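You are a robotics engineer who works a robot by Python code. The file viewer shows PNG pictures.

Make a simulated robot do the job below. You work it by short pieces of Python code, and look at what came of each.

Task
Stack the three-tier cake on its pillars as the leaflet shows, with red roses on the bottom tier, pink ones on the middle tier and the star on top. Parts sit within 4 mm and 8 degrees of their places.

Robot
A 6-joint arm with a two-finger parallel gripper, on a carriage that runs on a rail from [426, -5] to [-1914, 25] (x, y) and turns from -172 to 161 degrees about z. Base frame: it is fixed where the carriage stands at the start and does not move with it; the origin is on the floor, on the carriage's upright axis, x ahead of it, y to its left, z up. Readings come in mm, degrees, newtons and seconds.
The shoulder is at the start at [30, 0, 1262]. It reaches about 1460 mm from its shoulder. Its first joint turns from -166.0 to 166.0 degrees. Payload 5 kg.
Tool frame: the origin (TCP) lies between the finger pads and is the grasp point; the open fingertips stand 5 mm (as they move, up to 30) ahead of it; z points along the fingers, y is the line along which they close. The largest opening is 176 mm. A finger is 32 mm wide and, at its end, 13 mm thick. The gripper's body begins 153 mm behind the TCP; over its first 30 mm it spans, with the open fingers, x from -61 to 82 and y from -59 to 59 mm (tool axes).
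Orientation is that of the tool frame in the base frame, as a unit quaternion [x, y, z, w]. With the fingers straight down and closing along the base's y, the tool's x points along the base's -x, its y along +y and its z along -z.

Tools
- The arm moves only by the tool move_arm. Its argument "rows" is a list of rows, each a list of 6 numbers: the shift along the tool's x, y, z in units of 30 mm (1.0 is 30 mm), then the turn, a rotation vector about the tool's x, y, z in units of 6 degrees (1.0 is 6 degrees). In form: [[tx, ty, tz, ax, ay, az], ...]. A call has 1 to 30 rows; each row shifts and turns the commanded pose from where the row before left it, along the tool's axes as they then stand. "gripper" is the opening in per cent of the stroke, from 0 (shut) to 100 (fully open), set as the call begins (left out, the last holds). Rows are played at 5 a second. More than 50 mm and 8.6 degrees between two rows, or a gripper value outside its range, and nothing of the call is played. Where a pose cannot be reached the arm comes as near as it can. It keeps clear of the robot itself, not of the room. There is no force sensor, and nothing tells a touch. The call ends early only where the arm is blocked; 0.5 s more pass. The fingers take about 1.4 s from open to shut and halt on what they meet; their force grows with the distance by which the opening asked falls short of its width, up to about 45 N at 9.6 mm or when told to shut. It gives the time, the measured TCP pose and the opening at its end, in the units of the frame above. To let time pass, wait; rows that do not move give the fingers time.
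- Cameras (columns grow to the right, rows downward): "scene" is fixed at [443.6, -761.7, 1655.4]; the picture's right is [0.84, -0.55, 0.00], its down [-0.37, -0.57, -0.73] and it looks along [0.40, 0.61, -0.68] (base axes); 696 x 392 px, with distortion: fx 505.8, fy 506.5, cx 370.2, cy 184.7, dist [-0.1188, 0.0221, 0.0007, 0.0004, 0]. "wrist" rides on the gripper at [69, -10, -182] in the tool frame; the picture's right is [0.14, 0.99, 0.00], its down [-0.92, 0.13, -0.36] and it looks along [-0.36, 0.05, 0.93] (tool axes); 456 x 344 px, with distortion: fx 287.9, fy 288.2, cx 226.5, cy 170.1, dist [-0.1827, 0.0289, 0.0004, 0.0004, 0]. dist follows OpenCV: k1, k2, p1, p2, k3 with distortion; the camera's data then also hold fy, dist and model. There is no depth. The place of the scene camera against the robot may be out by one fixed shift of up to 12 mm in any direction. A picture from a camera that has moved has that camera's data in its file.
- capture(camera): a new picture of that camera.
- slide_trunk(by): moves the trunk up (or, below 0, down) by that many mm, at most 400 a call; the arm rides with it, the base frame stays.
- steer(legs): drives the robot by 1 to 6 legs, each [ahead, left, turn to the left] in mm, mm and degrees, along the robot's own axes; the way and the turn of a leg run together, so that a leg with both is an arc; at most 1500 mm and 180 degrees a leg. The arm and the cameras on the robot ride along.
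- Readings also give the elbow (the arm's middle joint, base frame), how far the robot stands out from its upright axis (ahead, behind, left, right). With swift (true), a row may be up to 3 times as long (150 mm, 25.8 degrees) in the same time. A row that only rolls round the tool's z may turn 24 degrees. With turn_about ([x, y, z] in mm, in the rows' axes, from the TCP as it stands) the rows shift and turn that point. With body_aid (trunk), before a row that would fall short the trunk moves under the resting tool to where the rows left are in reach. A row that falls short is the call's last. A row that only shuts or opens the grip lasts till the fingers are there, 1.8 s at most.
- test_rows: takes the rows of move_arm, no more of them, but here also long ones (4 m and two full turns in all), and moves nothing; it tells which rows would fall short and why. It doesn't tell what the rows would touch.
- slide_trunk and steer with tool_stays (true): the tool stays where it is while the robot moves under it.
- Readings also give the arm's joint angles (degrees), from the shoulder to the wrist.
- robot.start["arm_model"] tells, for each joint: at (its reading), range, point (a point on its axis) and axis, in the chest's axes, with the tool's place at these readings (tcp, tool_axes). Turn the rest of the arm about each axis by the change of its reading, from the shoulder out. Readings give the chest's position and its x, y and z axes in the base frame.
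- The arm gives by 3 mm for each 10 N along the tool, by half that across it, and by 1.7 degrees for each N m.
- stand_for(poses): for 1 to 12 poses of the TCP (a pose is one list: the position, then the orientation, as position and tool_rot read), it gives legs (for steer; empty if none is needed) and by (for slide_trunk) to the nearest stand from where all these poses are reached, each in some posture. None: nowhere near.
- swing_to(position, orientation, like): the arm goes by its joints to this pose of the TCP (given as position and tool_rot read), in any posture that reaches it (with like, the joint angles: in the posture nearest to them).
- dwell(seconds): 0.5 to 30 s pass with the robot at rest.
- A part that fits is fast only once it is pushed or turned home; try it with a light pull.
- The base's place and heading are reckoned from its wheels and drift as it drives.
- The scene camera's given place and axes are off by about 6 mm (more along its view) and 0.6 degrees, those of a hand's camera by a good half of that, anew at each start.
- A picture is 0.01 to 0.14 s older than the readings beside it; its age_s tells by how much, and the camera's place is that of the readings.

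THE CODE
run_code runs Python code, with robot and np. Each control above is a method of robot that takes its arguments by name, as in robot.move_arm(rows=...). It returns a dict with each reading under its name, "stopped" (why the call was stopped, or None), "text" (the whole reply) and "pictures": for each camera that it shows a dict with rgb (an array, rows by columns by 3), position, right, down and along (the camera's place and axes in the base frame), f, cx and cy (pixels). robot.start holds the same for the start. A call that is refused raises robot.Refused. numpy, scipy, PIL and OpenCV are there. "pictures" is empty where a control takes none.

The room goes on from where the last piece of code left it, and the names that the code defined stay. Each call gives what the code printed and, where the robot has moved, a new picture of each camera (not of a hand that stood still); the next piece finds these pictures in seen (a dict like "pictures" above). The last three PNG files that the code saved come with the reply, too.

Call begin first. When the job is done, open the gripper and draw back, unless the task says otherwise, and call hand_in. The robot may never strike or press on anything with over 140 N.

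Request:
begin()

```text
The code runs in /workdir/runs/start0.
t: 0.0
position: [403.6, -538.1, 1033.2]
tool_rot: [0.0, 1.0, -0.001, 0.0]
grip_width: 176.1
joint angles: [55.1, 34.9, 0.0, 119.2, 0.0, 26.0, -55.1]
elbow: [264.3, -337.0, 1770.2]
trunk travel left (down, up): [-229.0, 121.0]
robot x, y, heading: [0.4, 0.5, -0.1]
stands out: [658.0, 2145.0, 351.0, 657.0]
chest position: [0.0, -0.1, 1263.0]
chest axes: [[1.0, 0.0, 0.0], [0.0, 1.0, 0.0], [0.0, 0.0, 1.0]]
at 0 s; pictures: scene, wrist
```

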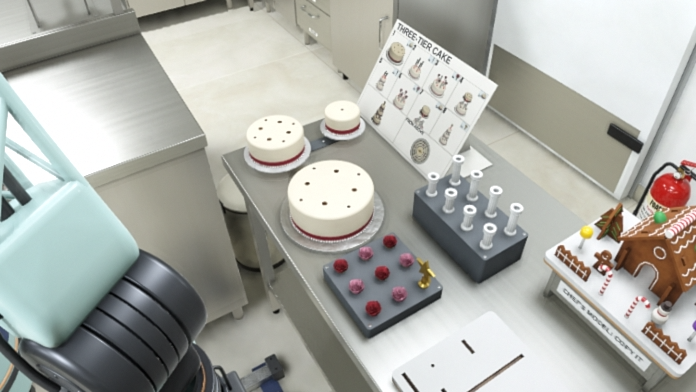

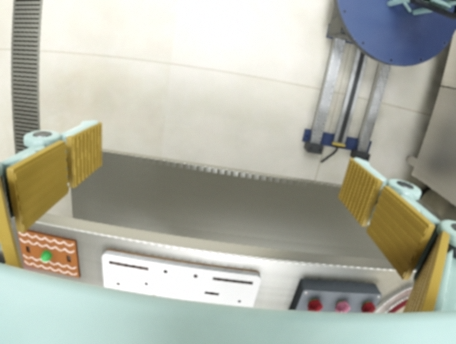

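```python
import cv2, json
from PIL import Image
s=robot.start
for k,v in s.items():
    if k!='pictures': print(k, v)
for c,p in s['pictures'].items():
    print(c,{k:v for k,v in p.items() if k!='rgb'})
im=s['pictures']['scene']['rgb']
Image.fromarray(im).resize((696*2,392*2),Image.LANCZOS).save('a.png')
Image.fromarray(im[10:190,345:510]).resize((165*6,180*6),Image.LANCZOS).save('b.png')
```

```text
stopped None
text t: 0.0
position: [403.6, -538.1, 1033.2]
tool_rot: [0.0, 1.0, -0.001, 0.0]
grip_width: 176.1
joint angles: [55.1, 34.9, 0.0, 119.2, 0.0, 26.0, -55.1]
elbow: [264.3, -337.0, 1770.2]
trunk travel left (down, up): [-229.0, 121.0]
robot x, y, heading: [0.4, 0.5, -0.1]
stands out: [658.0, 2145.0, 351.0, 657.0]
chest position: [0.0, -0.1, 1263.0]
chest axes: [[1.0, 0.0, 0.0], [0.0, 1.0, 0.0], [0.0, 0.0, 1.0]]
t 0.0
position [403.6, -538.1, 1033.2]
tool_rot [0.0, 1.0, -0.001, 0.0]
grip_width 176.1
joint angles [55.1, 34.9, 0.0, 119.2, 0.0, 26.0, -55.1]
elbow [264.3, -337.0, 1770.2]
trunk travel left (down, up) [-229.0, 121.0]
robot x, y, heading [0.4, 0.5, -0.1]
stands out [658.0, 2145.0, 351.0, 657.0]
chest position [0.0, -0.1, 1263.0]
chest axes [[1.0, 0.0, 0.0], [0.0, 1.0, 0.0], [0.0, 0.0, 1.0]]
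arm_model {'at': [55.11, 34.86, 0.0, 119.16, -0.01, 25.98, -55.1], 'range': [[-164.0, 164.0], [-84.0, 118.0], [0.0, 0.0], [2.0, 147.0], [-164.0, 164.0], [-115.0, 115.0], [-172.0, 172.0]], 'point': [[30.0, 0.0, -178.0], [30.0, 0.0, 0.0], [93.7, -91.4, 159.9], [263.5, -334.9, 507.3], [324.4, -422.1, 391.7], [404.5, -537.1, 104.1], [404.5, -537.1, 34.1]], 'axis': [[0.0, 0.0, -1.0], [0.8202, 0.572, 0.0], [0.0, 0.0, 0.0], [0.8202, 0.572, 0.0], [0.2506, -0.3593, -0.8989], [0.8201, 0.5722, -0.0001], [0.0, -0.0001, -1.0]], 'slides': [False, False, False, False, False, False, False], 'tcp': [404.5, -537.1, -228.9], 'tool_axes': [[-1.0, -0.0001, 0.0], [-0.0001, 1.0, -0.0001], [0.0, -0.0001, -1.0]]}
scene {'position': array([ 443.6, -761.7, 1655.4]), 'right': array([ 0.8373, -0.5468,  0.    ]), 'down': array([-0.3718, -0.5692, -0.7333]), 'along': array([ 0.401 ,  0.614 , -0.6799]), 'f': 505.8, 'cx': 370.2, 'cy': 184.7, 'fy': 506.5, 'dist': array([-0.1188,  0.0221,  0.0007,  0.0004,  0.    ]), 'model': 'radial', 'age_s': 0.067}
wrist {'position': array([ 337.1, -547.8, 1215.9]), 'right': array([-1.369e-01,  9.906e-01,  2.000e-04]), 'down': array([0.9233, 0.1274, 0.3624]), 'along': array([ 0.359 ,  0.0498, -0.932 ]), 'f': 287.9, 'cx': 226.5, 'cy': 170.1, 'fy': 288.2, 'dist': array([-0.1827,  0.0289,  0.0004,  0.0004,  0.    ]), 'model': 'radial', 'age_s': 0.026}
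at 0 s; pictures: a.png, b.png
```

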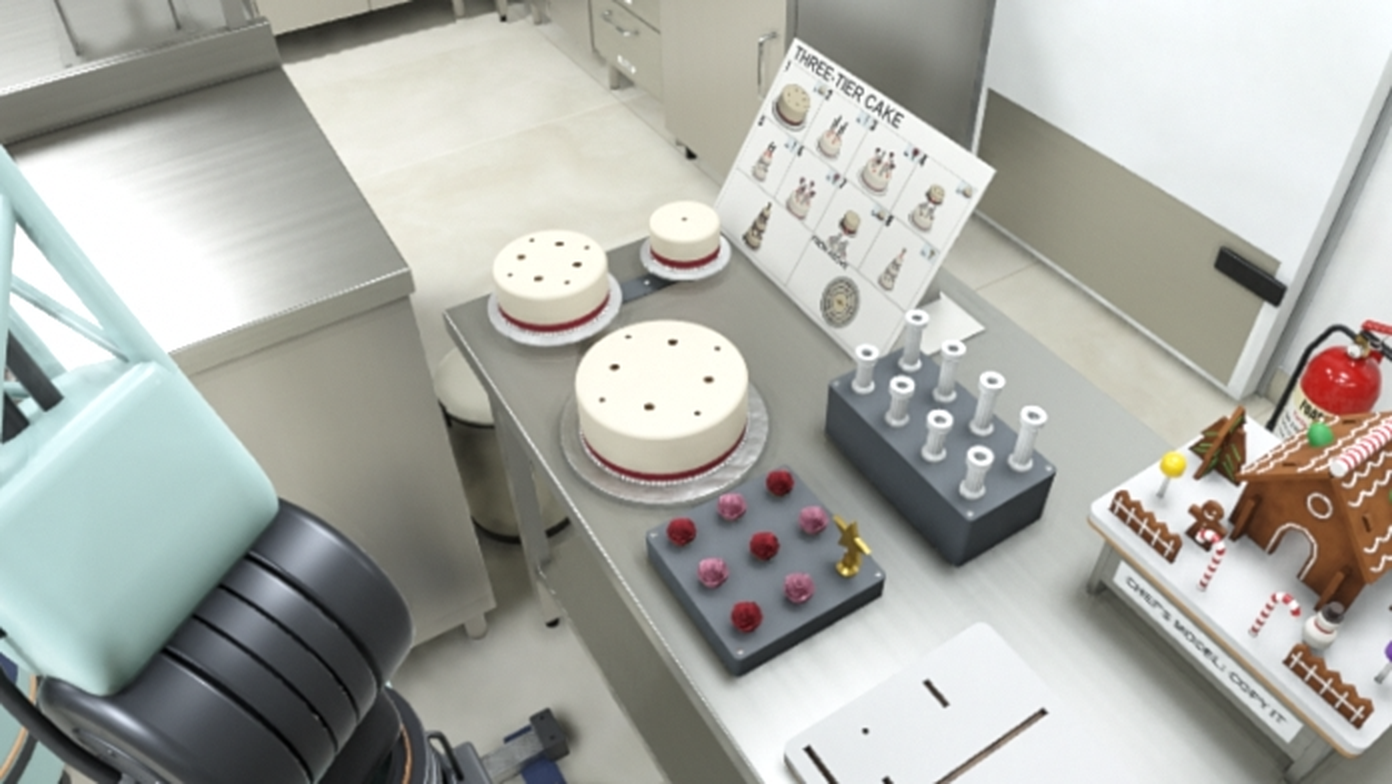

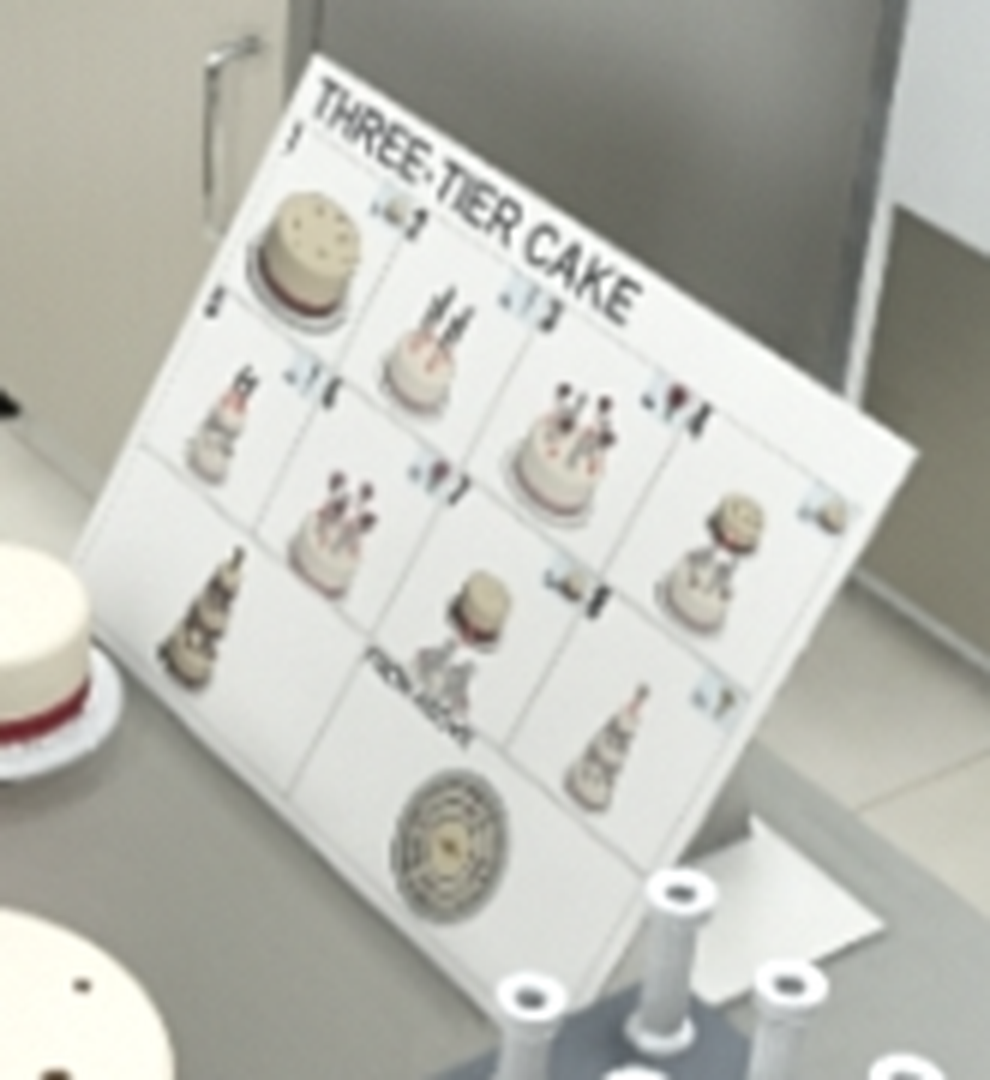

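```python
from scipy.spatial.transform import Rotation as Rot
from scipy.optimize import least_squares
np.set_printoptions(precision=2,suppress=True,linewidth=150)
def Kof(p): return np.array([[p['f'],0,p['cx']],[0,p['fy'],p['cy']],[0,0,1.]])
def Rof(p):
    R=np.array([p['right'],p['down'],p['along']],float).T
    u,_,vt=np.linalg.svd(R); return u@vt
def ray(p,uv):
    x=cv2.undistortPointsIter(np.array([[uv]],float),Kof(p),np.array(p['dist'],float),None,None,(3,50,1e-9))[0,0]
    d=Rof(p)@np.array([x[0],x[1],1]); return np.array(p['position'],float),d/np.linalg.norm(d)
def onz(p,uv,z):
    o,d=ray(p,uv); return o+d*(z-o[2])/d[2]
def proj(p,X):
    X=np.atleast_2d(np.array(X,float)); c=(X-p['position'])@Rof(p)
    x=c[:,0]/c[:,2]; y=c[:,1]/c[:,2]; k1,k2,p1,p2,k3=p['dist']; r2=x*x+y*y
    f=1+k1*r2+k2*r2**2+k3*r2**3
    xd=x*f+2*p1*x*y+p2*(r2+2*x*x); yd=y*f+p1*(r2+2*y*y)+2*p2*x*y
    return np.c_[p['f']*xd+p['cx'],p['fy']*yd+p['cy']]
def tri(obs):
    A=np.zeros((3,3));b=np.zeros(3);rs=[]
    for p,uv in obs:
        o,d=ray(p,uv);M=np.eye(3)-np.outer(d,d);A+=M;b+=M@o;rs.append((o,M))
    X=np.linalg.solve(A,b); return X,np.array([np.linalg.norm(M@(X-o)) for o,M in rs])
S0=s['pictures']['scene'];W0=s['pictures']['wrist']
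for a,b in [((373,308),(315,303)),((356,286),(343,305)),((340,265),(368,307))]:
    print(tri([(S0,a),(W0,b)]))
for n,uv in dict(tablecorner=(223,156),leafL=(357,104),leafR=(430,181),bigplate=(332,217),rose=(382,285),rackc=(479,282)).items():
    print(n,[onz(S0,uv,z) for z in (850,900)])
```

```text
(array([ 751.76, -306.06,  810.8 ]), array([6.69, 6.69]))
(array([ 751.42, -245.27,  813.45]), array([6.71, 6.71]))
(array([ 750.11, -187.91,  819.43]), array([8.43, 8.43]))
tablecorner [array([665.77, 257.98, 850.  ]), array([651.97, 194.68, 900.  ])]
leafL [array([1071.28,  267.98,  850.  ]), array([1032.31,  204.06,  900.  ])]
leafR [array([1044.02, -100.91,  850.  ]), array([1006.74, -141.93,  900.  ])]
bigplate [array([791.54, -75.67, 850.  ]), array([ 769.94, -118.26,  900.  ])]
rose [array([ 781.71, -285.74,  850.  ]), array([ 760.72, -315.29,  900.  ])]
rackc [array([ 943.94, -384.6 ,  850.  ]), array([ 912.88, -408.01,  900.  ])]
at 0 s; pictures: none, as the robot has not moved
```

```python
last=s
def pose(r=None):
    r=r or last
    return np.array(r['position'],float),Rot.from_quat(r['tool_rot'])
def mkrows(p0,R0,p1,R1,step=30,astep=6,nmin=1):
    rv=(R0.inv()*R1).as_rotvec()
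    n=max(nmin,int(np.ceil(np.linalg.norm(p1-p0)/step)),int(np.ceil(np.degrees(np.linalg.norm(rv))/astep)))
    rows=[];R=R0
    for i in range(n):
        d=R.inv().apply((p1-p0)/n)
        rows.append(list(d/30)+list(np.degrees(rv/n)/6))
        R=R*Rot.from_rotvec(rv/n)
    return [[float(v) for v in r] for r in rows]
def show(r):
    print('t',r['t'],'pos',r['position'],'q',r['tool_rot'],'grip',r['grip_width'],'j',r['joint angles'],'stopped',r['stopped'])
def play(rows,grip=None,quiet=False):
    global last
    for i in range(0,len(rows),30):
        kw={} if grip is None else dict(gripper=float(grip))
        last=robot.move_arm(rows=rows[i:i+30],**kw)
        if last['stopped']: print('STOPPED',last['text']);break
    if not quiet: show(last)
    return last
def go(p,R=None,step=35,astep=7,grip=None,quiet=False):
    p0,R0=pose()
    return play(mkrows(p0,R0,np.array(p,float),R0 if R is None else R,step,astep),grip,quiet)
RD=Rot.from_quat([0,1,0,0])
def down(yaw=0,pitch=0):
    # yaw about base z; pitch>0 tips the fingers forward (away from the hand camera)
    return Rot.from_euler('z',yaw,degrees=True)*Rot.from_euler('y',-pitch,degrees=True)*RD
def cap(c='wrist'):
    return robot.capture(camera=c)['pictures'][c]
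def save(p,name,sc=3,box=None):
    im=p['rgb'] if isinstance(p,dict) else p
    if box is not None:
        x0,y0,x1,y1=[int(v) for v in box]; im=im[max(0,y0):y1,max(0,x0):x1]
    Image.fromarray(im).resize((int(im.shape[1]*sc),int(im.shape[0]*sc)),Image.BICUBIC).save(name)
go([450,-500,1200],down())
r=go([800,-100,1200],down())
print(r['text'])
V={}
V['top0']=cap(); save(V['top0'],'a.png')
```

```text
t 1.7 pos [451.5, -500.2, 1200.3] q [0.0, 1.0, -0.003, 0.0] grip 175.5 j [49.8, 22.9, 0.0, 113.4, -0.3, 43.5, -49.5] stopped None
t 5.4 pos [801.0, -99.8, 1203.8] q [0.001, 1.0, 0.0, -0.003] grip 176.0 j [7.3, 31.9, 0.0, 96.1, -0.1, 52.4, -7.1] stopped None
t: 5.4
position: [801.0, -99.8, 1203.8]
tool_rot: [0.001, 1.0, 0.0, -0.003]
grip_width: 176.0
joint angles: [7.3, 31.9, 0.0, 96.1, -0.1, 52.4, -7.1]
elbow: [403.2, -52.7, 1789.9]
joints allow a turn about the tool's z of: [180.0, -160.0]
trunk travel left (down, up): [-229.0, 121.0]
robot x, y, heading: [0.4, 0.5, -0.1]
stands out: [864.0, 2145.0, 350.0, 247.0]
chest position: [-0.2, -0.5, 1263.0]
chest axes: [[1.0, -0.0001, 0.0001], [0.0001, 1.0, 0.0003], [-0.0001, -0.0003, 1.0]]
at 5 s; pictures: scene, wrist, a.png
```

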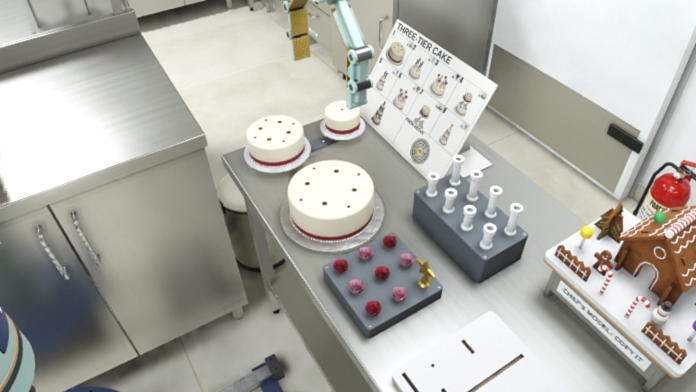

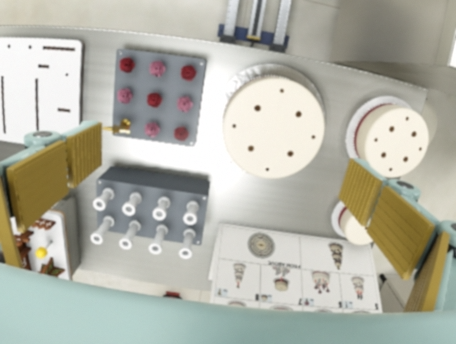

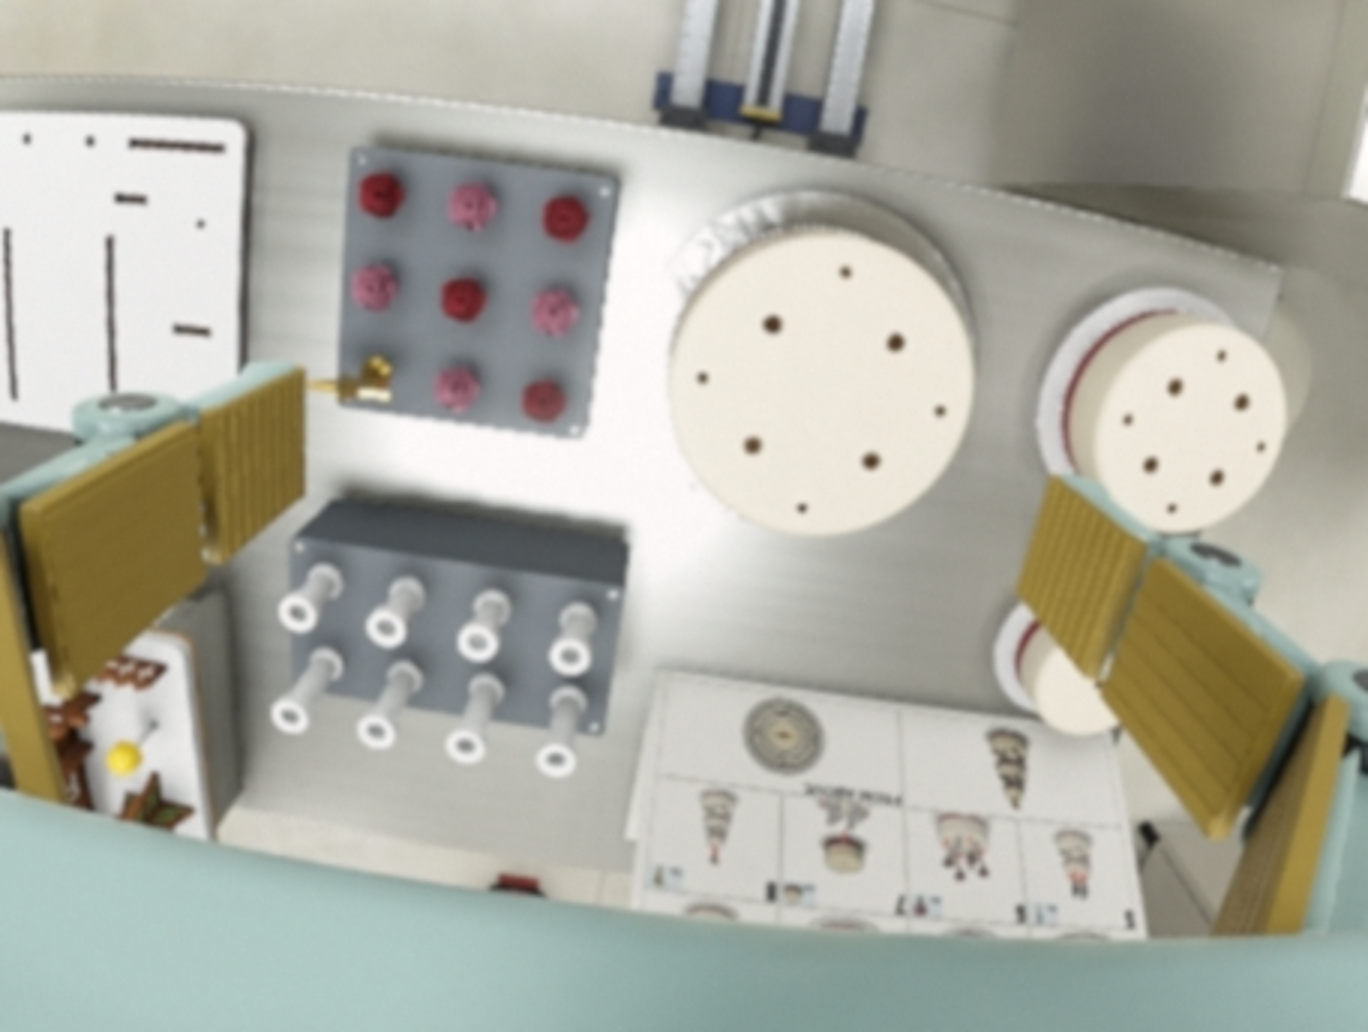

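```python
W=V['top0']
def t2(a,b): 
    X,e=tri([(S0,np.array(a)/2-0.25),(W,np.array(b)/3-1/3)]); return X,e[0]
for n,a,b in [('bigH',(614,367),(896,343)),('bigH',(649,406),(772,324)),('bigH',(709,379),(752,445)),('bigH',(672,342),(871,461)),
  ('midH',(538,278),(1175,387)),('midH',(577,264),(1151,465)),('midH',(558,243),(1217,478)),('midH',(522,256),(1242,402)),
  ('pilS',(866,352),(570,655)),('pilS',(979,456),(298,612)),('pilL',(916,317),(556,760)),('pilL',(1033,414),(290,716)),
  ('rose',(680,528),(565,218)),('rose',(746,613),(381,194)),('rose',(780,480),(544,400)),('leaf c',(840,301),(783,736)),('table',(446,311),(1283,267)),
  ('rackpin',(738,655),(363,160)),('rackpin',(657,537),(604,191)),('prackpin',(968,515),(300,547)),('prackpin',(836,384),(613,595)),
  ('leaf 7',(849,221),(843,855)),('leaf fin',(757,232),(1008,760))]:
    print(n,*t2(a,b))
```

```text
bigH [796.4  36.7 862.5] 5.996683911890985
bigH [797.36 -41.82 863.94] 4.681225000751789
bigH [874.19 -42.44 866.37] 3.7306342348120114
bigH [872.35  34.78 866.81] 5.272794608813478
midH [790.84 228.05 869.87] 7.914679644023489
midH [843.86 223.63 874.  ] 7.384150457151093
midH [844.13 277.99 874.02] 8.709398280303345
midH [792.27 282.31 870.04] 7.5999264189832605
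pilS [1015.98 -140.01  910.49] 1.0470603805250458
pilS [1017.32 -321.07  904.18] 0.3772078366887965
pilL [1083.84 -141.4   930.8 ] 0.6890698347930182
pilL [1086.02 -321.95  925.68] 1.4599727303105292
rose [ 754.29 -177.42  821.35] 4.178115259001996
rose [ 753.74 -299.54  818.38] 2.1040630981018458
rose [ 876.   -180.25  823.08] 1.8091082929828872
leaf c [1112.99   24.54  829.63] 2.2374770504382115
table [695.65 368.71 759.96] 6.768426323807794
rackpin [ 731.81 -321.72  792.58] 3.700623891662895
rackpin [ 735.7  -157.12  796.73] 3.2990257452148413
prackpin [ 996.84 -341.98  847.41] 1.0624987669607933
prackpin [ 996.64 -118.12  855.03] 2.2226676590008947
leaf 7 [1151.63   66.33  916.03] 1.6248772170175487
leaf fin [1111.62  211.52  831.24] 5.549300567344681
at 5 s; pictures: none, as the robot has not moved
```

```python
CAMP=np.array([69,-10,-182.]);CAMA=np.array([-0.359,0.0498,0.932])
def lookpose(X,d,R):
    c=np.array(X,float)-d*R.apply(CAMA)
    return c-R.apply(CAMP)
R=down(0,40)
p=lookpose([1165,125,945],330,R);print(p)
go([p[0]-50,p[1],1150],R)
go(p,R)
V['l0']=cap()
Image.fromarray(V['l0']['rgb'][::-1,::-1]).resize((456*3,344*3),Image.BICUBIC).save('a.png')
```

```text
[1046.4   118.57 1009.39]
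t 8.8 pos [995.1, 118.3, 1151.9] q [0.0, 0.94, 0.002, 0.342] grip 176.0 j [-8.9, 37.8, 0.0, 104.1, -105.7, 5.7, 112.7] stopped None
t 10.3 pos [1044.7, 120.0, 1007.9] q [0.0, 0.939, 0.003, 0.343] grip 176.0 j [-8.4, 50.3, 0.0, 98.6, -149.7, 10.1, 156.6] stopped None
at 10 s; pictures: scene, wrist, a.png
```

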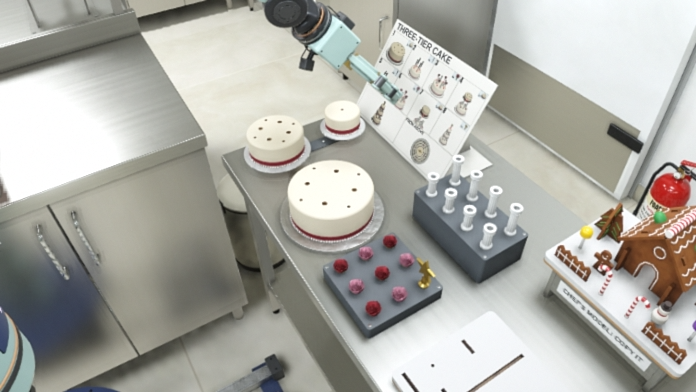

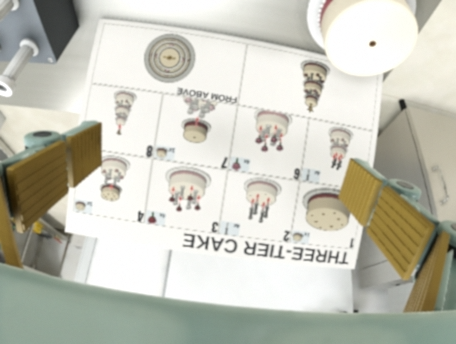

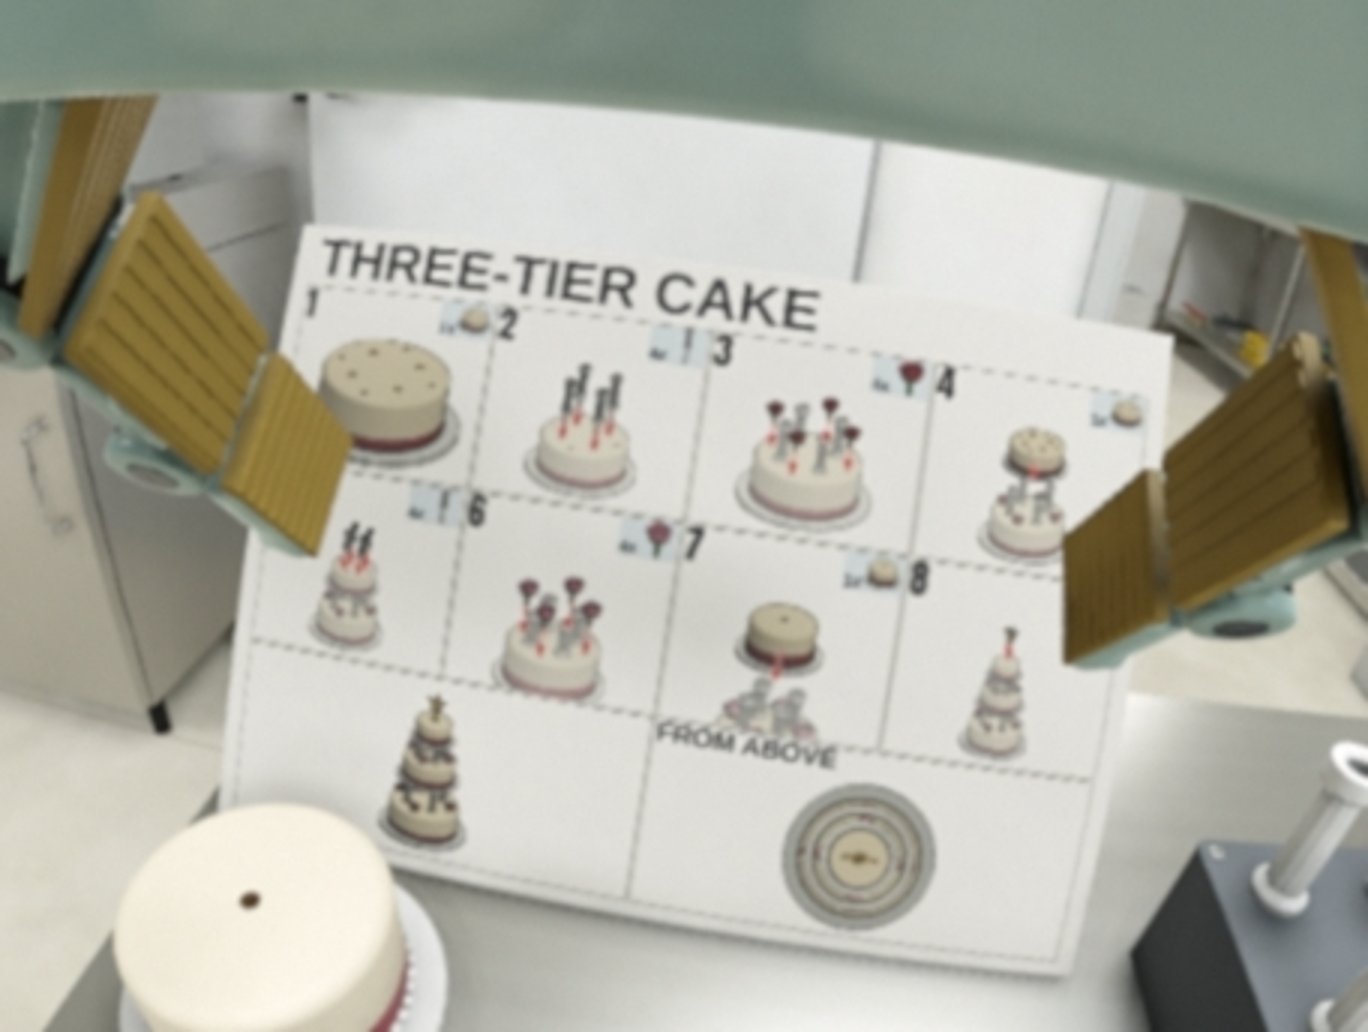

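```python
W=V['l0']
def un(b): return np.array([455-(b[0]/3-1/3),343-(b[1]/3-1/3)])
for n,a,b in [('TL',(796,38),(305,225)),('TR',(995,171),(1172,338)),('above',(840,301),(858,857)),('7',(849,221),(782,630)),('smallhole',(684,219),(250,900))]:
    print(n,tri([(S0,np.array(a)/2-0.25),(W,un(b))]))
print(tri([(V['top0'],np.array((783,736))/3-1/3),(W,un((858,857)))]))
print(tri([(V['top0'],np.array((660,670))/3-1/3),(W,un((1070,975)))]))
```

```text
TL (array([1251.19,  326.76, 1033.45]), array([6.76, 6.76]))
TR (array([1248.7 ,  -73.38, 1025.87]), array([3.8, 3.8]))
above (array([1123.5 ,   38.02,  815.68]), array([1.62, 1.62]))
7 (array([1165.28,   83.64,  900.05]), array([0.48, 0.48]))
smallhole (array([1010.81,  239.93,  875.05]), array([5.9, 5.9]))
(array([1139.96,   33.02,  796.9 ]), array([1.49, 1.49]))
(array([1110.28,  -73.79,  762.6 ]), array([0.66, 0.66]))
at 10 s; pictures: none, as the robot has not moved
```

```python
def leafpt(y,z): return np.array([1108+(z-762)*0.53,y,z])
def ldist(p): return (1108+(p[2]-762)*0.53-p[0])*0.883
R=down(0,40)
for n,(y,z),f in [('l1',(190,940),'a.png'),('l2',(220,860),'b.png'),('l3',(30,850),'c.png')]:
    p=lookpose(leafpt(y,z),245,R);print(p,ldist(p))
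    rows=mkrows(*pose(),p,R)
    go(p,R,step=25)
    V[n]=cap()
    Image.fromarray(V[n]['rgb'][::-1,::-1][30:,70:390]).resize((320*4,314*4),Image.BICUBIC).save(f)
```

```text
[1158.03  187.8   963.31] 50.03414797306609
t 12.2 pos [1160.4, 187.6, 966.3] q [-0.001, 0.94, 0.0, 0.342] grip 176.0 j [-11.6, 60.6, 0.0, 77.7, -73.4, 7.9, 82.0] stopped None
[1115.63  217.8   883.31] 50.034147973065686
t 13.5 pos [1117.5, 219.1, 883.2] q [0.0, 0.939, -0.002, 0.344] grip 176.0 j [-14.2, 64.0, 0.0, 82.8, -123.7, 11.2, 135.0] stopped None
[1110.33   27.8   873.31] 50.03414797306589
t 15.3 pos [1109.5, 51.5, 872.9] q [0.0, 0.94, -0.003, 0.341] grip 176.0 j [-3.5, 63.0, 0.0, 87.8, -165.8, 10.9, 168.7] stopped None
at 15 s; pictures: scene, wrist, a.png, b.png, c.png
```

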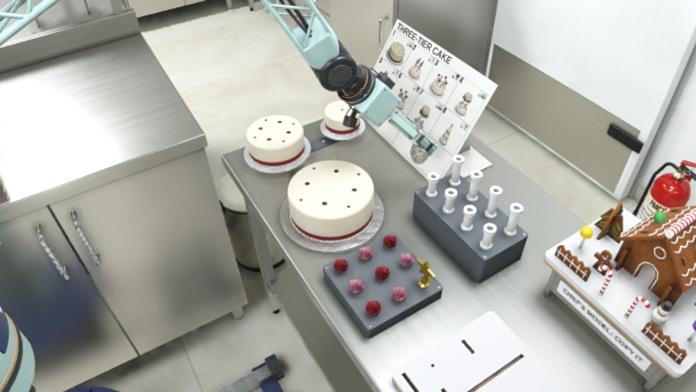

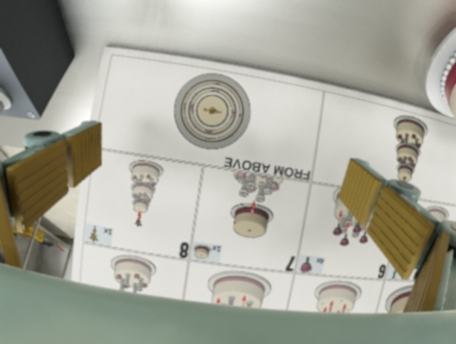

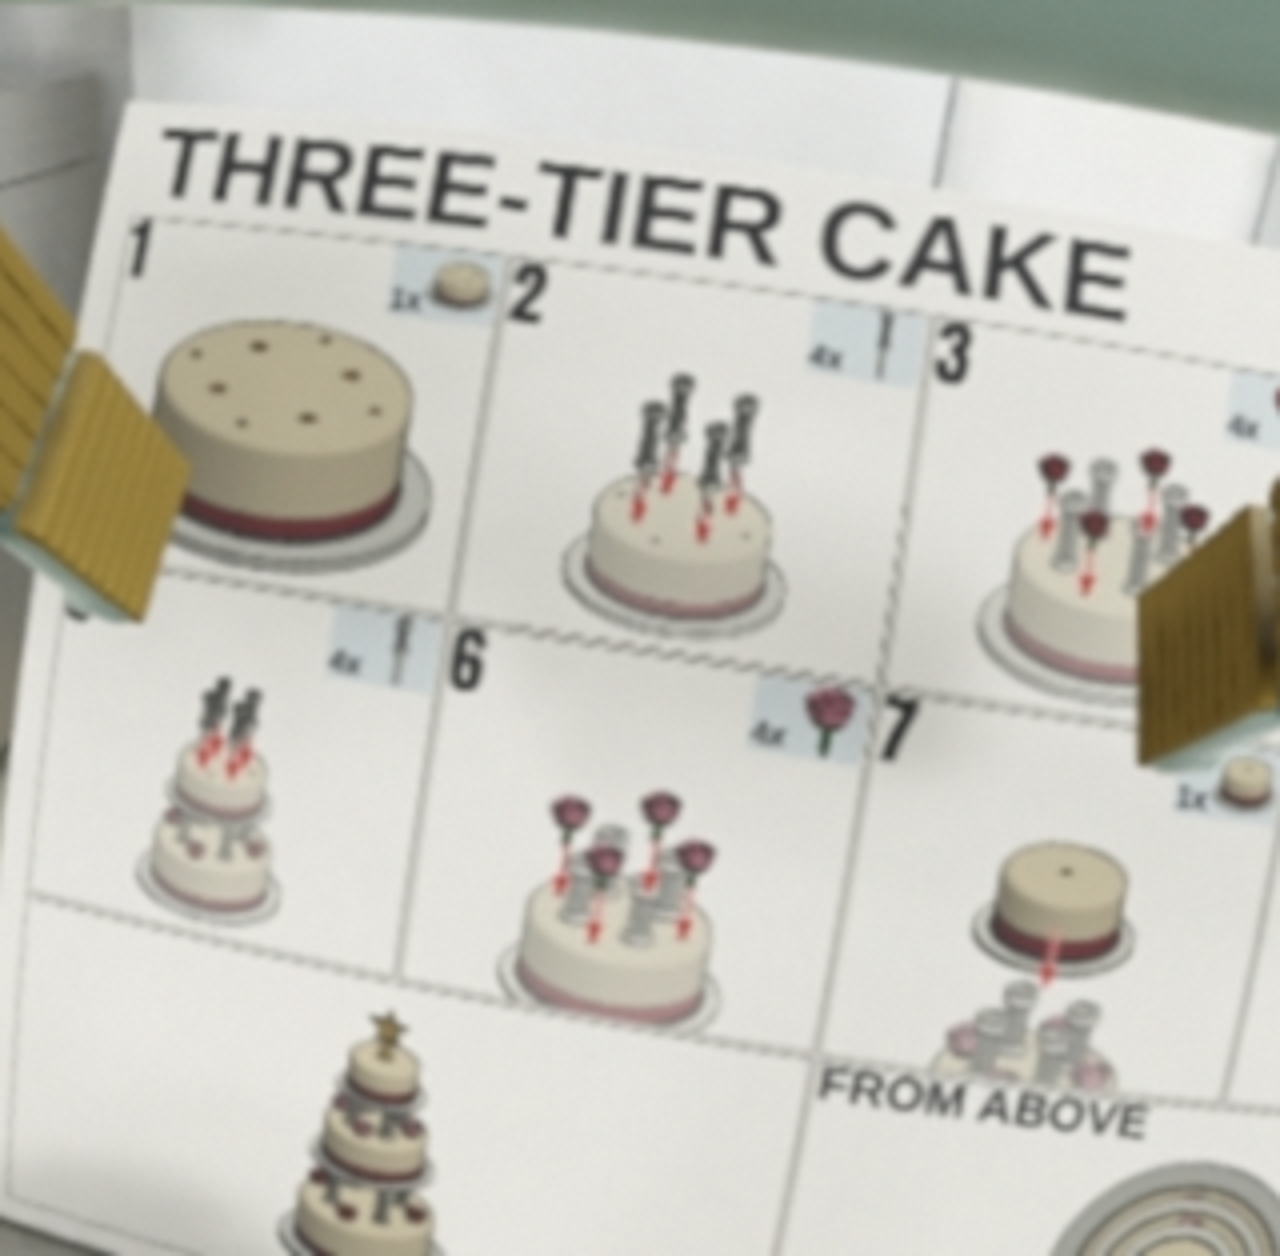

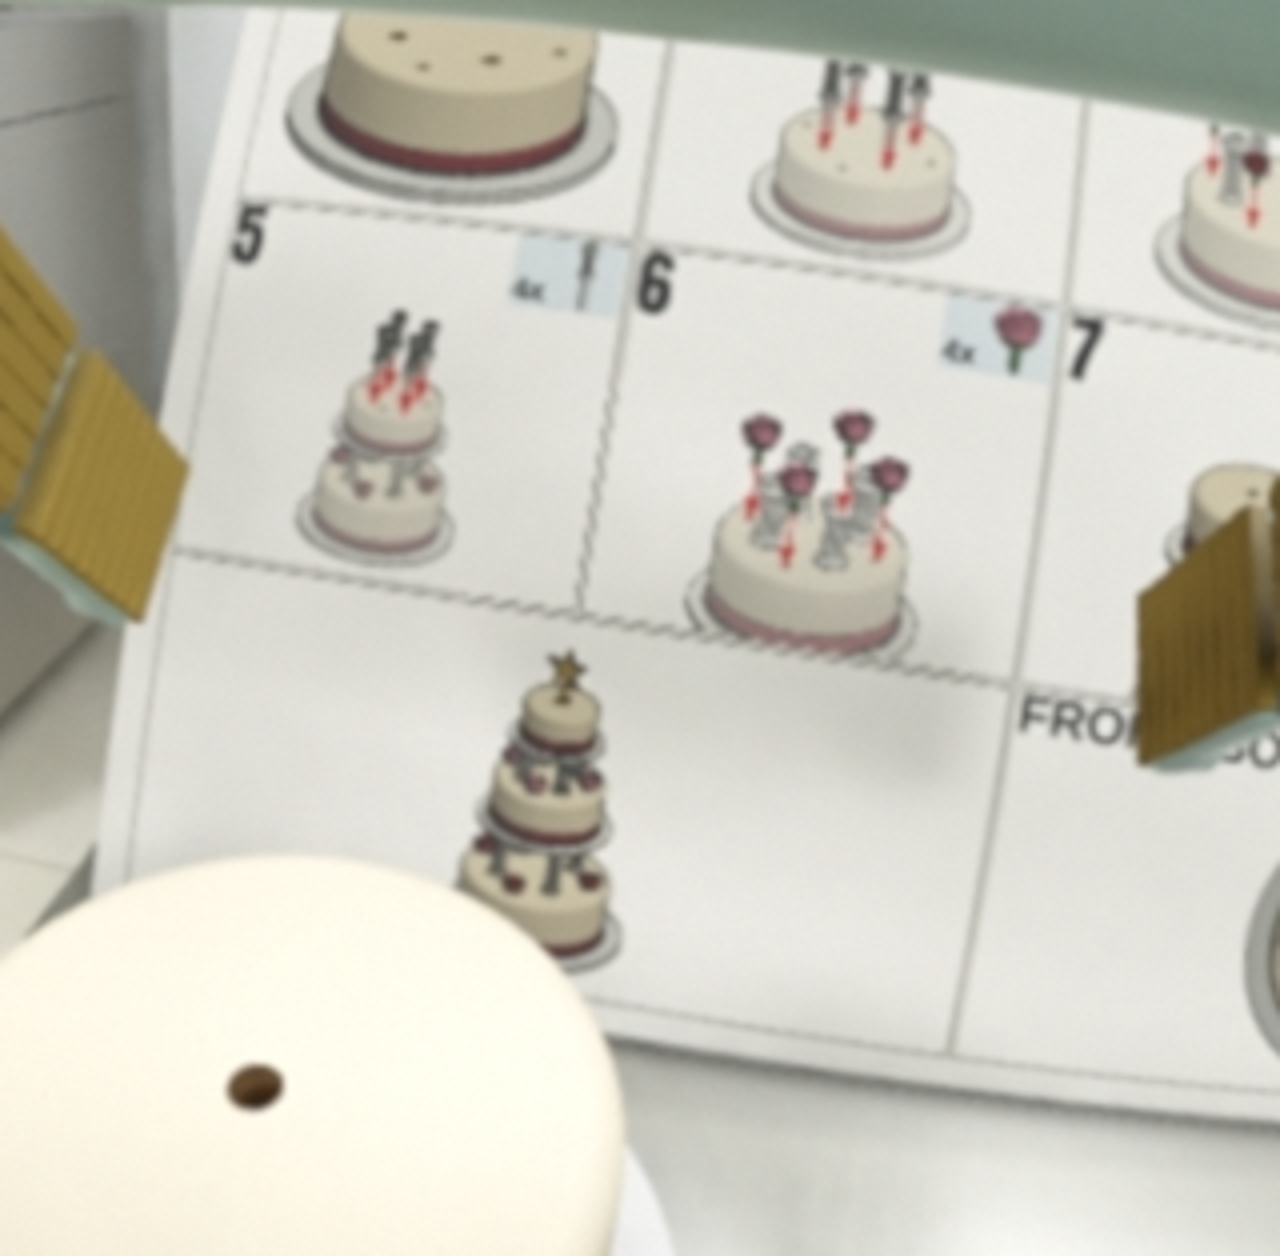

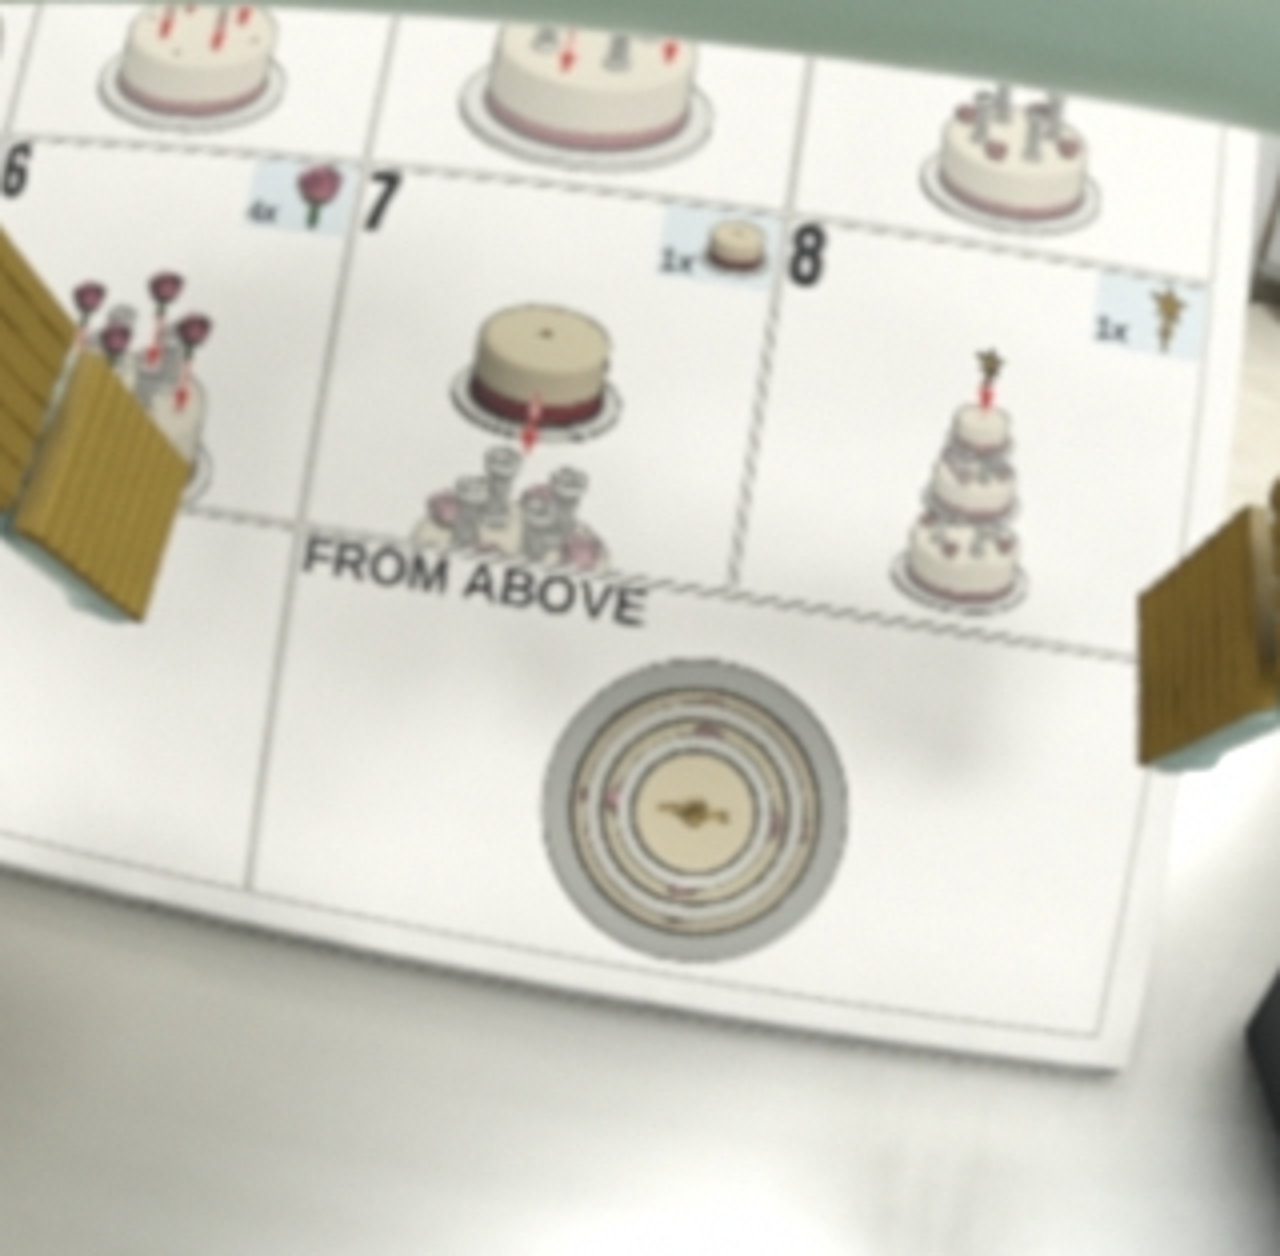

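```python
R=down(0,40)
go([1080,130,960],R,step=25)
go([1000,150,1150],R,step=25)
go([900,150,1150],down(),step=25,astep=5)
```

```text
t 16.8 pos [1081.7, 130.7, 959.2] q [0.004, 0.94, -0.005, 0.34] grip 176.0 j [-9.1, 55.7, 0.0, 92.4, -139.1, 9.7, 146.8] stopped None
t 19.0 pos [998.7, 150.4, 1151.1] q [0.0, 0.94, 0.002, 0.342] grip 176.0 j [-11.1, 38.3, 0.0, 102.7, -94.5, 6.9, 103.2] stopped None
t 22.5 pos [900.6, 148.5, 1148.7] q [-0.003, 1.0, 0.003, 0.002] grip 176.0 j [-9.6, 42.1, 0.0, 82.6, 0.3, 54.9, 9.0] stopped None
at 22 s; pictures: scene, wrist
```

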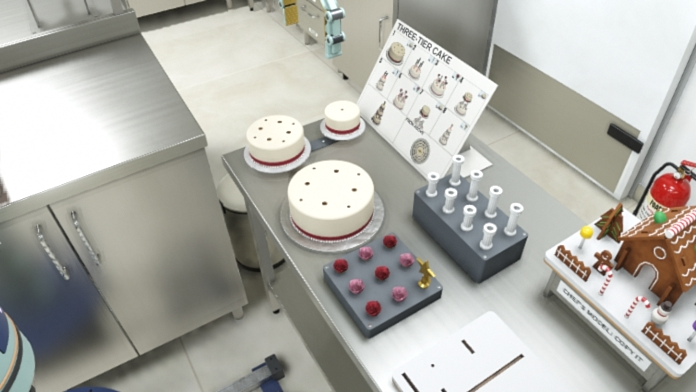

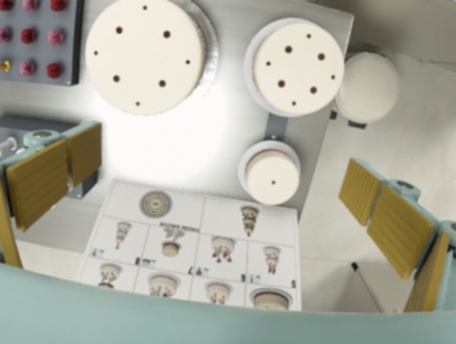

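```python
def rv(r):
    return np.degrees((Rot.from_quat(r['tool_rot'])*RD.inv()).as_rotvec())
for i in range(3):
    r=robot.capture(camera='wrist'); p=r['pictures']['wrist']; print(r.get('position'),r.get('tool_rot'),p['position'],p['right'],p['along'],p['age_s'])
print(r.keys())
np.set_printoptions(precision=4)
for i in range(4):
    r=play([[0]*6]); p=r['pictures'].get('wrist'); print(rv(r), None if p is None else (p['position'],p['along']))
for i in range(3):
    r=play([[0,0,-1,0,0,0]]); r=play([[0,0,1,0,0,0]]);print(rv(r))
r=robot.dwell(seconds=1);show(r)
```

```text
None None [ 830.4  137.3 1331.8] [-0.14  0.99  0.01] [ 0.36  0.06 -0.93] 0.038
None None [ 830.4  137.3 1331.8] [-0.14  0.99  0.01] [ 0.36  0.06 -0.93] 0.038
None None [ 830.4  137.3 1331.8] [-0.14  0.99  0.01] [ 0.36  0.06 -0.93] 0.038
dict_keys(['stopped', 'text', 'taken', 'pictures'])
t 23.4 pos [899.7, 147.3, 1151.6] q [-0.003, 1.0, 0.003, 0.003] grip 176.0 j [-9.6, 42.1, 0.0, 82.6, 0.3, 55.0, 9.1] stopped None
[ 0.3438 -0.3438  0.3438] None
t 23.6 pos [899.8, 147.3, 1151.4] q [-0.003, 1.0, 0.003, 0.003] grip 176.0 j [-9.6, 42.1, 0.0, 82.6, 0.3, 55.0, 9.1] stopped None
[ 0.3438 -0.3438  0.3438] None
t 23.9 pos [899.8, 147.3, 1151.4] q [-0.003, 1.0, 0.003, 0.003] grip 176.0 j [-9.6, 42.1, 0.0, 82.6, 0.3, 55.0, 9.0] stopped None
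[ 0.3438 -0.3438  0.3438] None
t 24.2 pos [899.8, 147.3, 1151.4] q [-0.003, 1.0, 0.003, 0.003] grip 176.0 j [-9.6, 42.1, 0.0, 82.6, 0.3, 55.0, 9.1] stopped None
[ 0.3438 -0.3438  0.3438] None
t 24.9 pos [901.1, 149.3, 1180.8] q [-0.003, 1.0, 0.002, 0.004] grip 176.0 j [-9.6, 40.7, 0.0, 81.5, 0.3, 57.3, 9.1] stopped None
t 25.6 pos [900.2, 149.2, 1151.2] q [-0.003, 1.0, 0.003, 0.002] grip 176.0 j [-9.6, 42.0, 0.0, 82.8, 0.3, 54.9, 9.1] stopped None
[ 0.3438 -0.2292  0.3438]
t 26.3 pos [898.9, 149.3, 1180.3] q [-0.002, 1.0, 0.003, 0.003] grip 175.6 j [-9.6, 40.7, 0.0, 81.5, 0.3, 57.3, 9.1] stopped None
t 27.0 pos [899.1, 149.2, 1150.1] q [-0.003, 1.0, 0.003, 0.002] grip 175.9 j [-9.6, 42.0, 0.0, 82.8, 0.3, 54.9, 9.1] stopped None
[ 0.3438 -0.2292  0.3438]
t 27.7 pos [901.0, 148.3, 1179.7] q [-0.003, 1.0, 0.002, 0.004] grip 175.9 j [-9.6, 40.7, 0.0, 81.5, 0.3, 57.4, 9.1] stopped None
t 28.4 pos [900.5, 146.6, 1151.6] q [-0.002, 1.0, 0.004, 0.002] grip 175.9 j [-9.5, 42.1, 0.0, 82.5, 0.3, 55.2, 9.0] stopped None
[ 0.4584 -0.2292  0.2292]
t 29.4 pos [900.3, 147.7, 1150.5] q [-0.002, 1.0, 0.004, 0.003] grip 175.9 j [-9.5, 42.1, 0.0, 82.7, 0.3, 54.9, 9.0] stopped None
at 29 s; pictures: scene, wrist
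```

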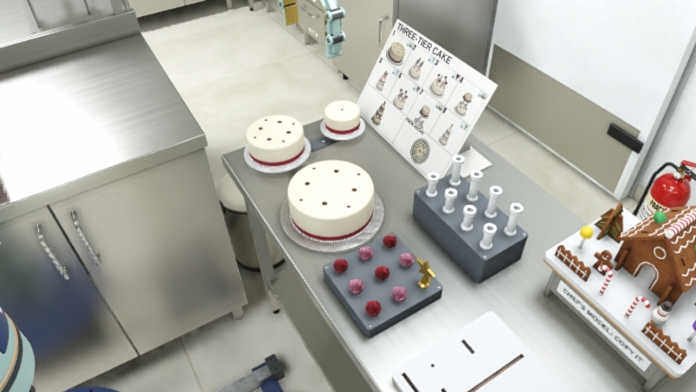

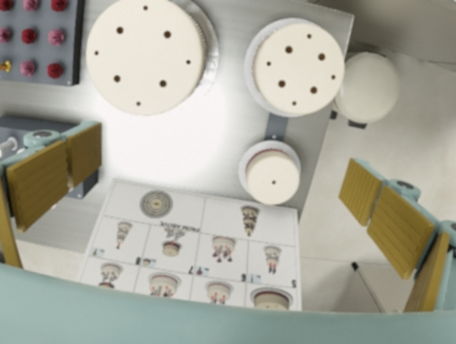

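```python
np.set_printoptions(precision=2)
cmd=[np.array([900.0,148.3,1150.8]),Rot.from_rotvec(np.radians([0.36,-0.28,0.32]))*RD]
LOG=[]
def go(p=None,R=None,step=35,astep=7,grip=None,quiet=False,settle=1):
    p=cmd[0].copy() if p is None else np.array(p,float); R=cmd[1] if R is None else R
    rows=mkrows(cmd[0],cmd[1],p,R,step,astep)+[[0.]*6]*settle
    r=play(rows,grip,True)
    cmd[0]=p;cmd[1]=R
    pm,Rm=pose(r); e=pm-p; er=np.degrees((Rm*R.inv()).as_rotvec())
    LOG.append((p.copy(),R,pm,Rm))
    extra=[l for l in r['text'].split('\n') if ':' not in l or 'short' in l or 'block' in l]
    if not quiet or r['stopped'] or np.linalg.norm(e)>5: print('t %.0f'%r['t'],'cmd',p,'err',e,er,'grip',r['grip_width'],'j',r['joint angles'],r['stopped'] or '',extra or '')
    return r
def snap(name=None):
    p=cap(); p=dict(p); p['cmd']=(cmd[0].copy(),cmd[1]); p['meas']=pose(); p['grip']=last['grip_width']
    if name: V[name]=p
    return p
def ori(yaw=0,pitch=0,roll=0):
    return Rot.from_euler('z',yaw,degrees=True)*Rot.from_euler('y',-pitch,degrees=True)*Rot.from_euler('x',roll,degrees=True)*RD
C=np.array([835,-3,862.])
views=[((835,130,1080),(0,0,0)),((815,0,1080),(0,0,0)),((835,-3,960),(0,0,0)),((835,-3,960),(45,0,0)),((835,-3,960),(90,0,0)),((835,-3,1060),(135,0,0)),((835,-3,980),(90,-20,0)),((835,-3,980),(0,-20,0)),((835,-3,1000),(-45,0,0)),((835,-3,1000),(-90,0,0)),((835,-3,1000),(-135,0,0)),((835,-3,1000),(-90,10,0))]
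for i,(p,o) in enumerate(views):
    go(p,ori(*o),settle=2); snap('c%d'%i)
def sheet(names,f,cols=3,sc=1):
    ims=[V[n]['rgb'] if isinstance(n,str) else n for n in names]
    while len(ims)%cols: ims.append(ims[0]*0)
    im=np.vstack([np.hstack(ims[i:i+cols]) for i in range(0,len(ims),cols)]); save(im,f,sc)
sheet(['c%d'%i for i in range(12)],'a.png')
```

```text
t 30 cmd [ 835.  130. 1080.] err [ 0.3 -0.2  0.7] [ 0.   -0.23 -0.11] grip 175.9 j [-9.2, 40.9, 0.0, 95.7, -0.1, 43.3, 9.4]  
t 32 cmd [ 815.    0. 1080.] err [ 0.1 -0.2  0.7] [ 0.11  0.23 -0.11] grip 175.9 j [0.0, 38.9, 0.0, 100.2, 0.1, 41.0, 0.1]  
t 33 cmd [835.  -3. 960.] err [-1.2 -0.7  1.3] [ 0.    0.23 -0.11] grip 175.9 j [0.3, 48.0, 0.0, 99.1, -0.2, 33.1, 0.0]  
t 35 cmd [835.  -3. 960.] err [-1.1 -0.6  1.2] [-0.26  0.02 -0.23] grip 175.9 j [0.2, 47.9, 0.0, 99.3, -0.3, 32.9, -44.8]  
t 37 cmd [835.  -3. 960.] err [-0.9 -0.6  1.2] [-0.24 -0.08  0.  ] grip 175.9 j [0.2, 47.9, 0.0, 99.4, -0.4, 32.7, -89.7]  
t 39 cmd [ 835.   -3. 1060.] err [-0.1  0.   0.6] [-0.32  0.13 -0.03] grip 175.9 j [0.1, 41.4, 0.0, 97.9, -0.4, 40.7, -134.7]  
t 41 cmd [835.  -3. 980.] err [ 0.6 -2.1 -1.1] [-0.19  0.01  0.08] grip 175.9 j [-7.8, 48.4, 0.0, 98.1, -31.4, 40.9, -56.8]  
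t 44 cmd [835.  -3. 980.] err [ 0.4 -1.8 -1. ] [-0.47  0.17 -0.03] grip 175.9 j [0.1, 55.1, 0.0, 80.5, -0.5, 64.6, 0.3]  
t 47 cmd [ 835.   -3. 1000.] err [-0.2 -0.2  0.1] [ 0.    0.   -0.28] grip 175.9 j [0.2, 45.2, 0.0, 98.9, -0.2, 36.0, 45.3]  
t 48 cmd [ 835.   -3. 1000.] err [-0.2 -0.3  0. ] [-0.08  0.24 -0.4 ] grip 175.9 j [0.3, 45.2, 0.0, 98.8, -0.1, 36.2, 90.3]  
t 50 cmd [ 835.   -3. 1000.] err [-0.2 -0.2  0. ] [-0.06 -0.15 -0.23] grip 175.9 j [0.2, 45.2, 0.0, 99.0, -0.3, 35.8, 135.3]  
t 52 cmd [ 835.   -3. 1000.] err [ 0.2 -0.2 -0.1] [-0.14 -0.12 -0.4 ] grip 175.9 j [-3.9, 45.7, 0.0, 98.7, -16.8, 37.5, 107.8]
at 52 s; pictures: scene, wrist, a.png
```

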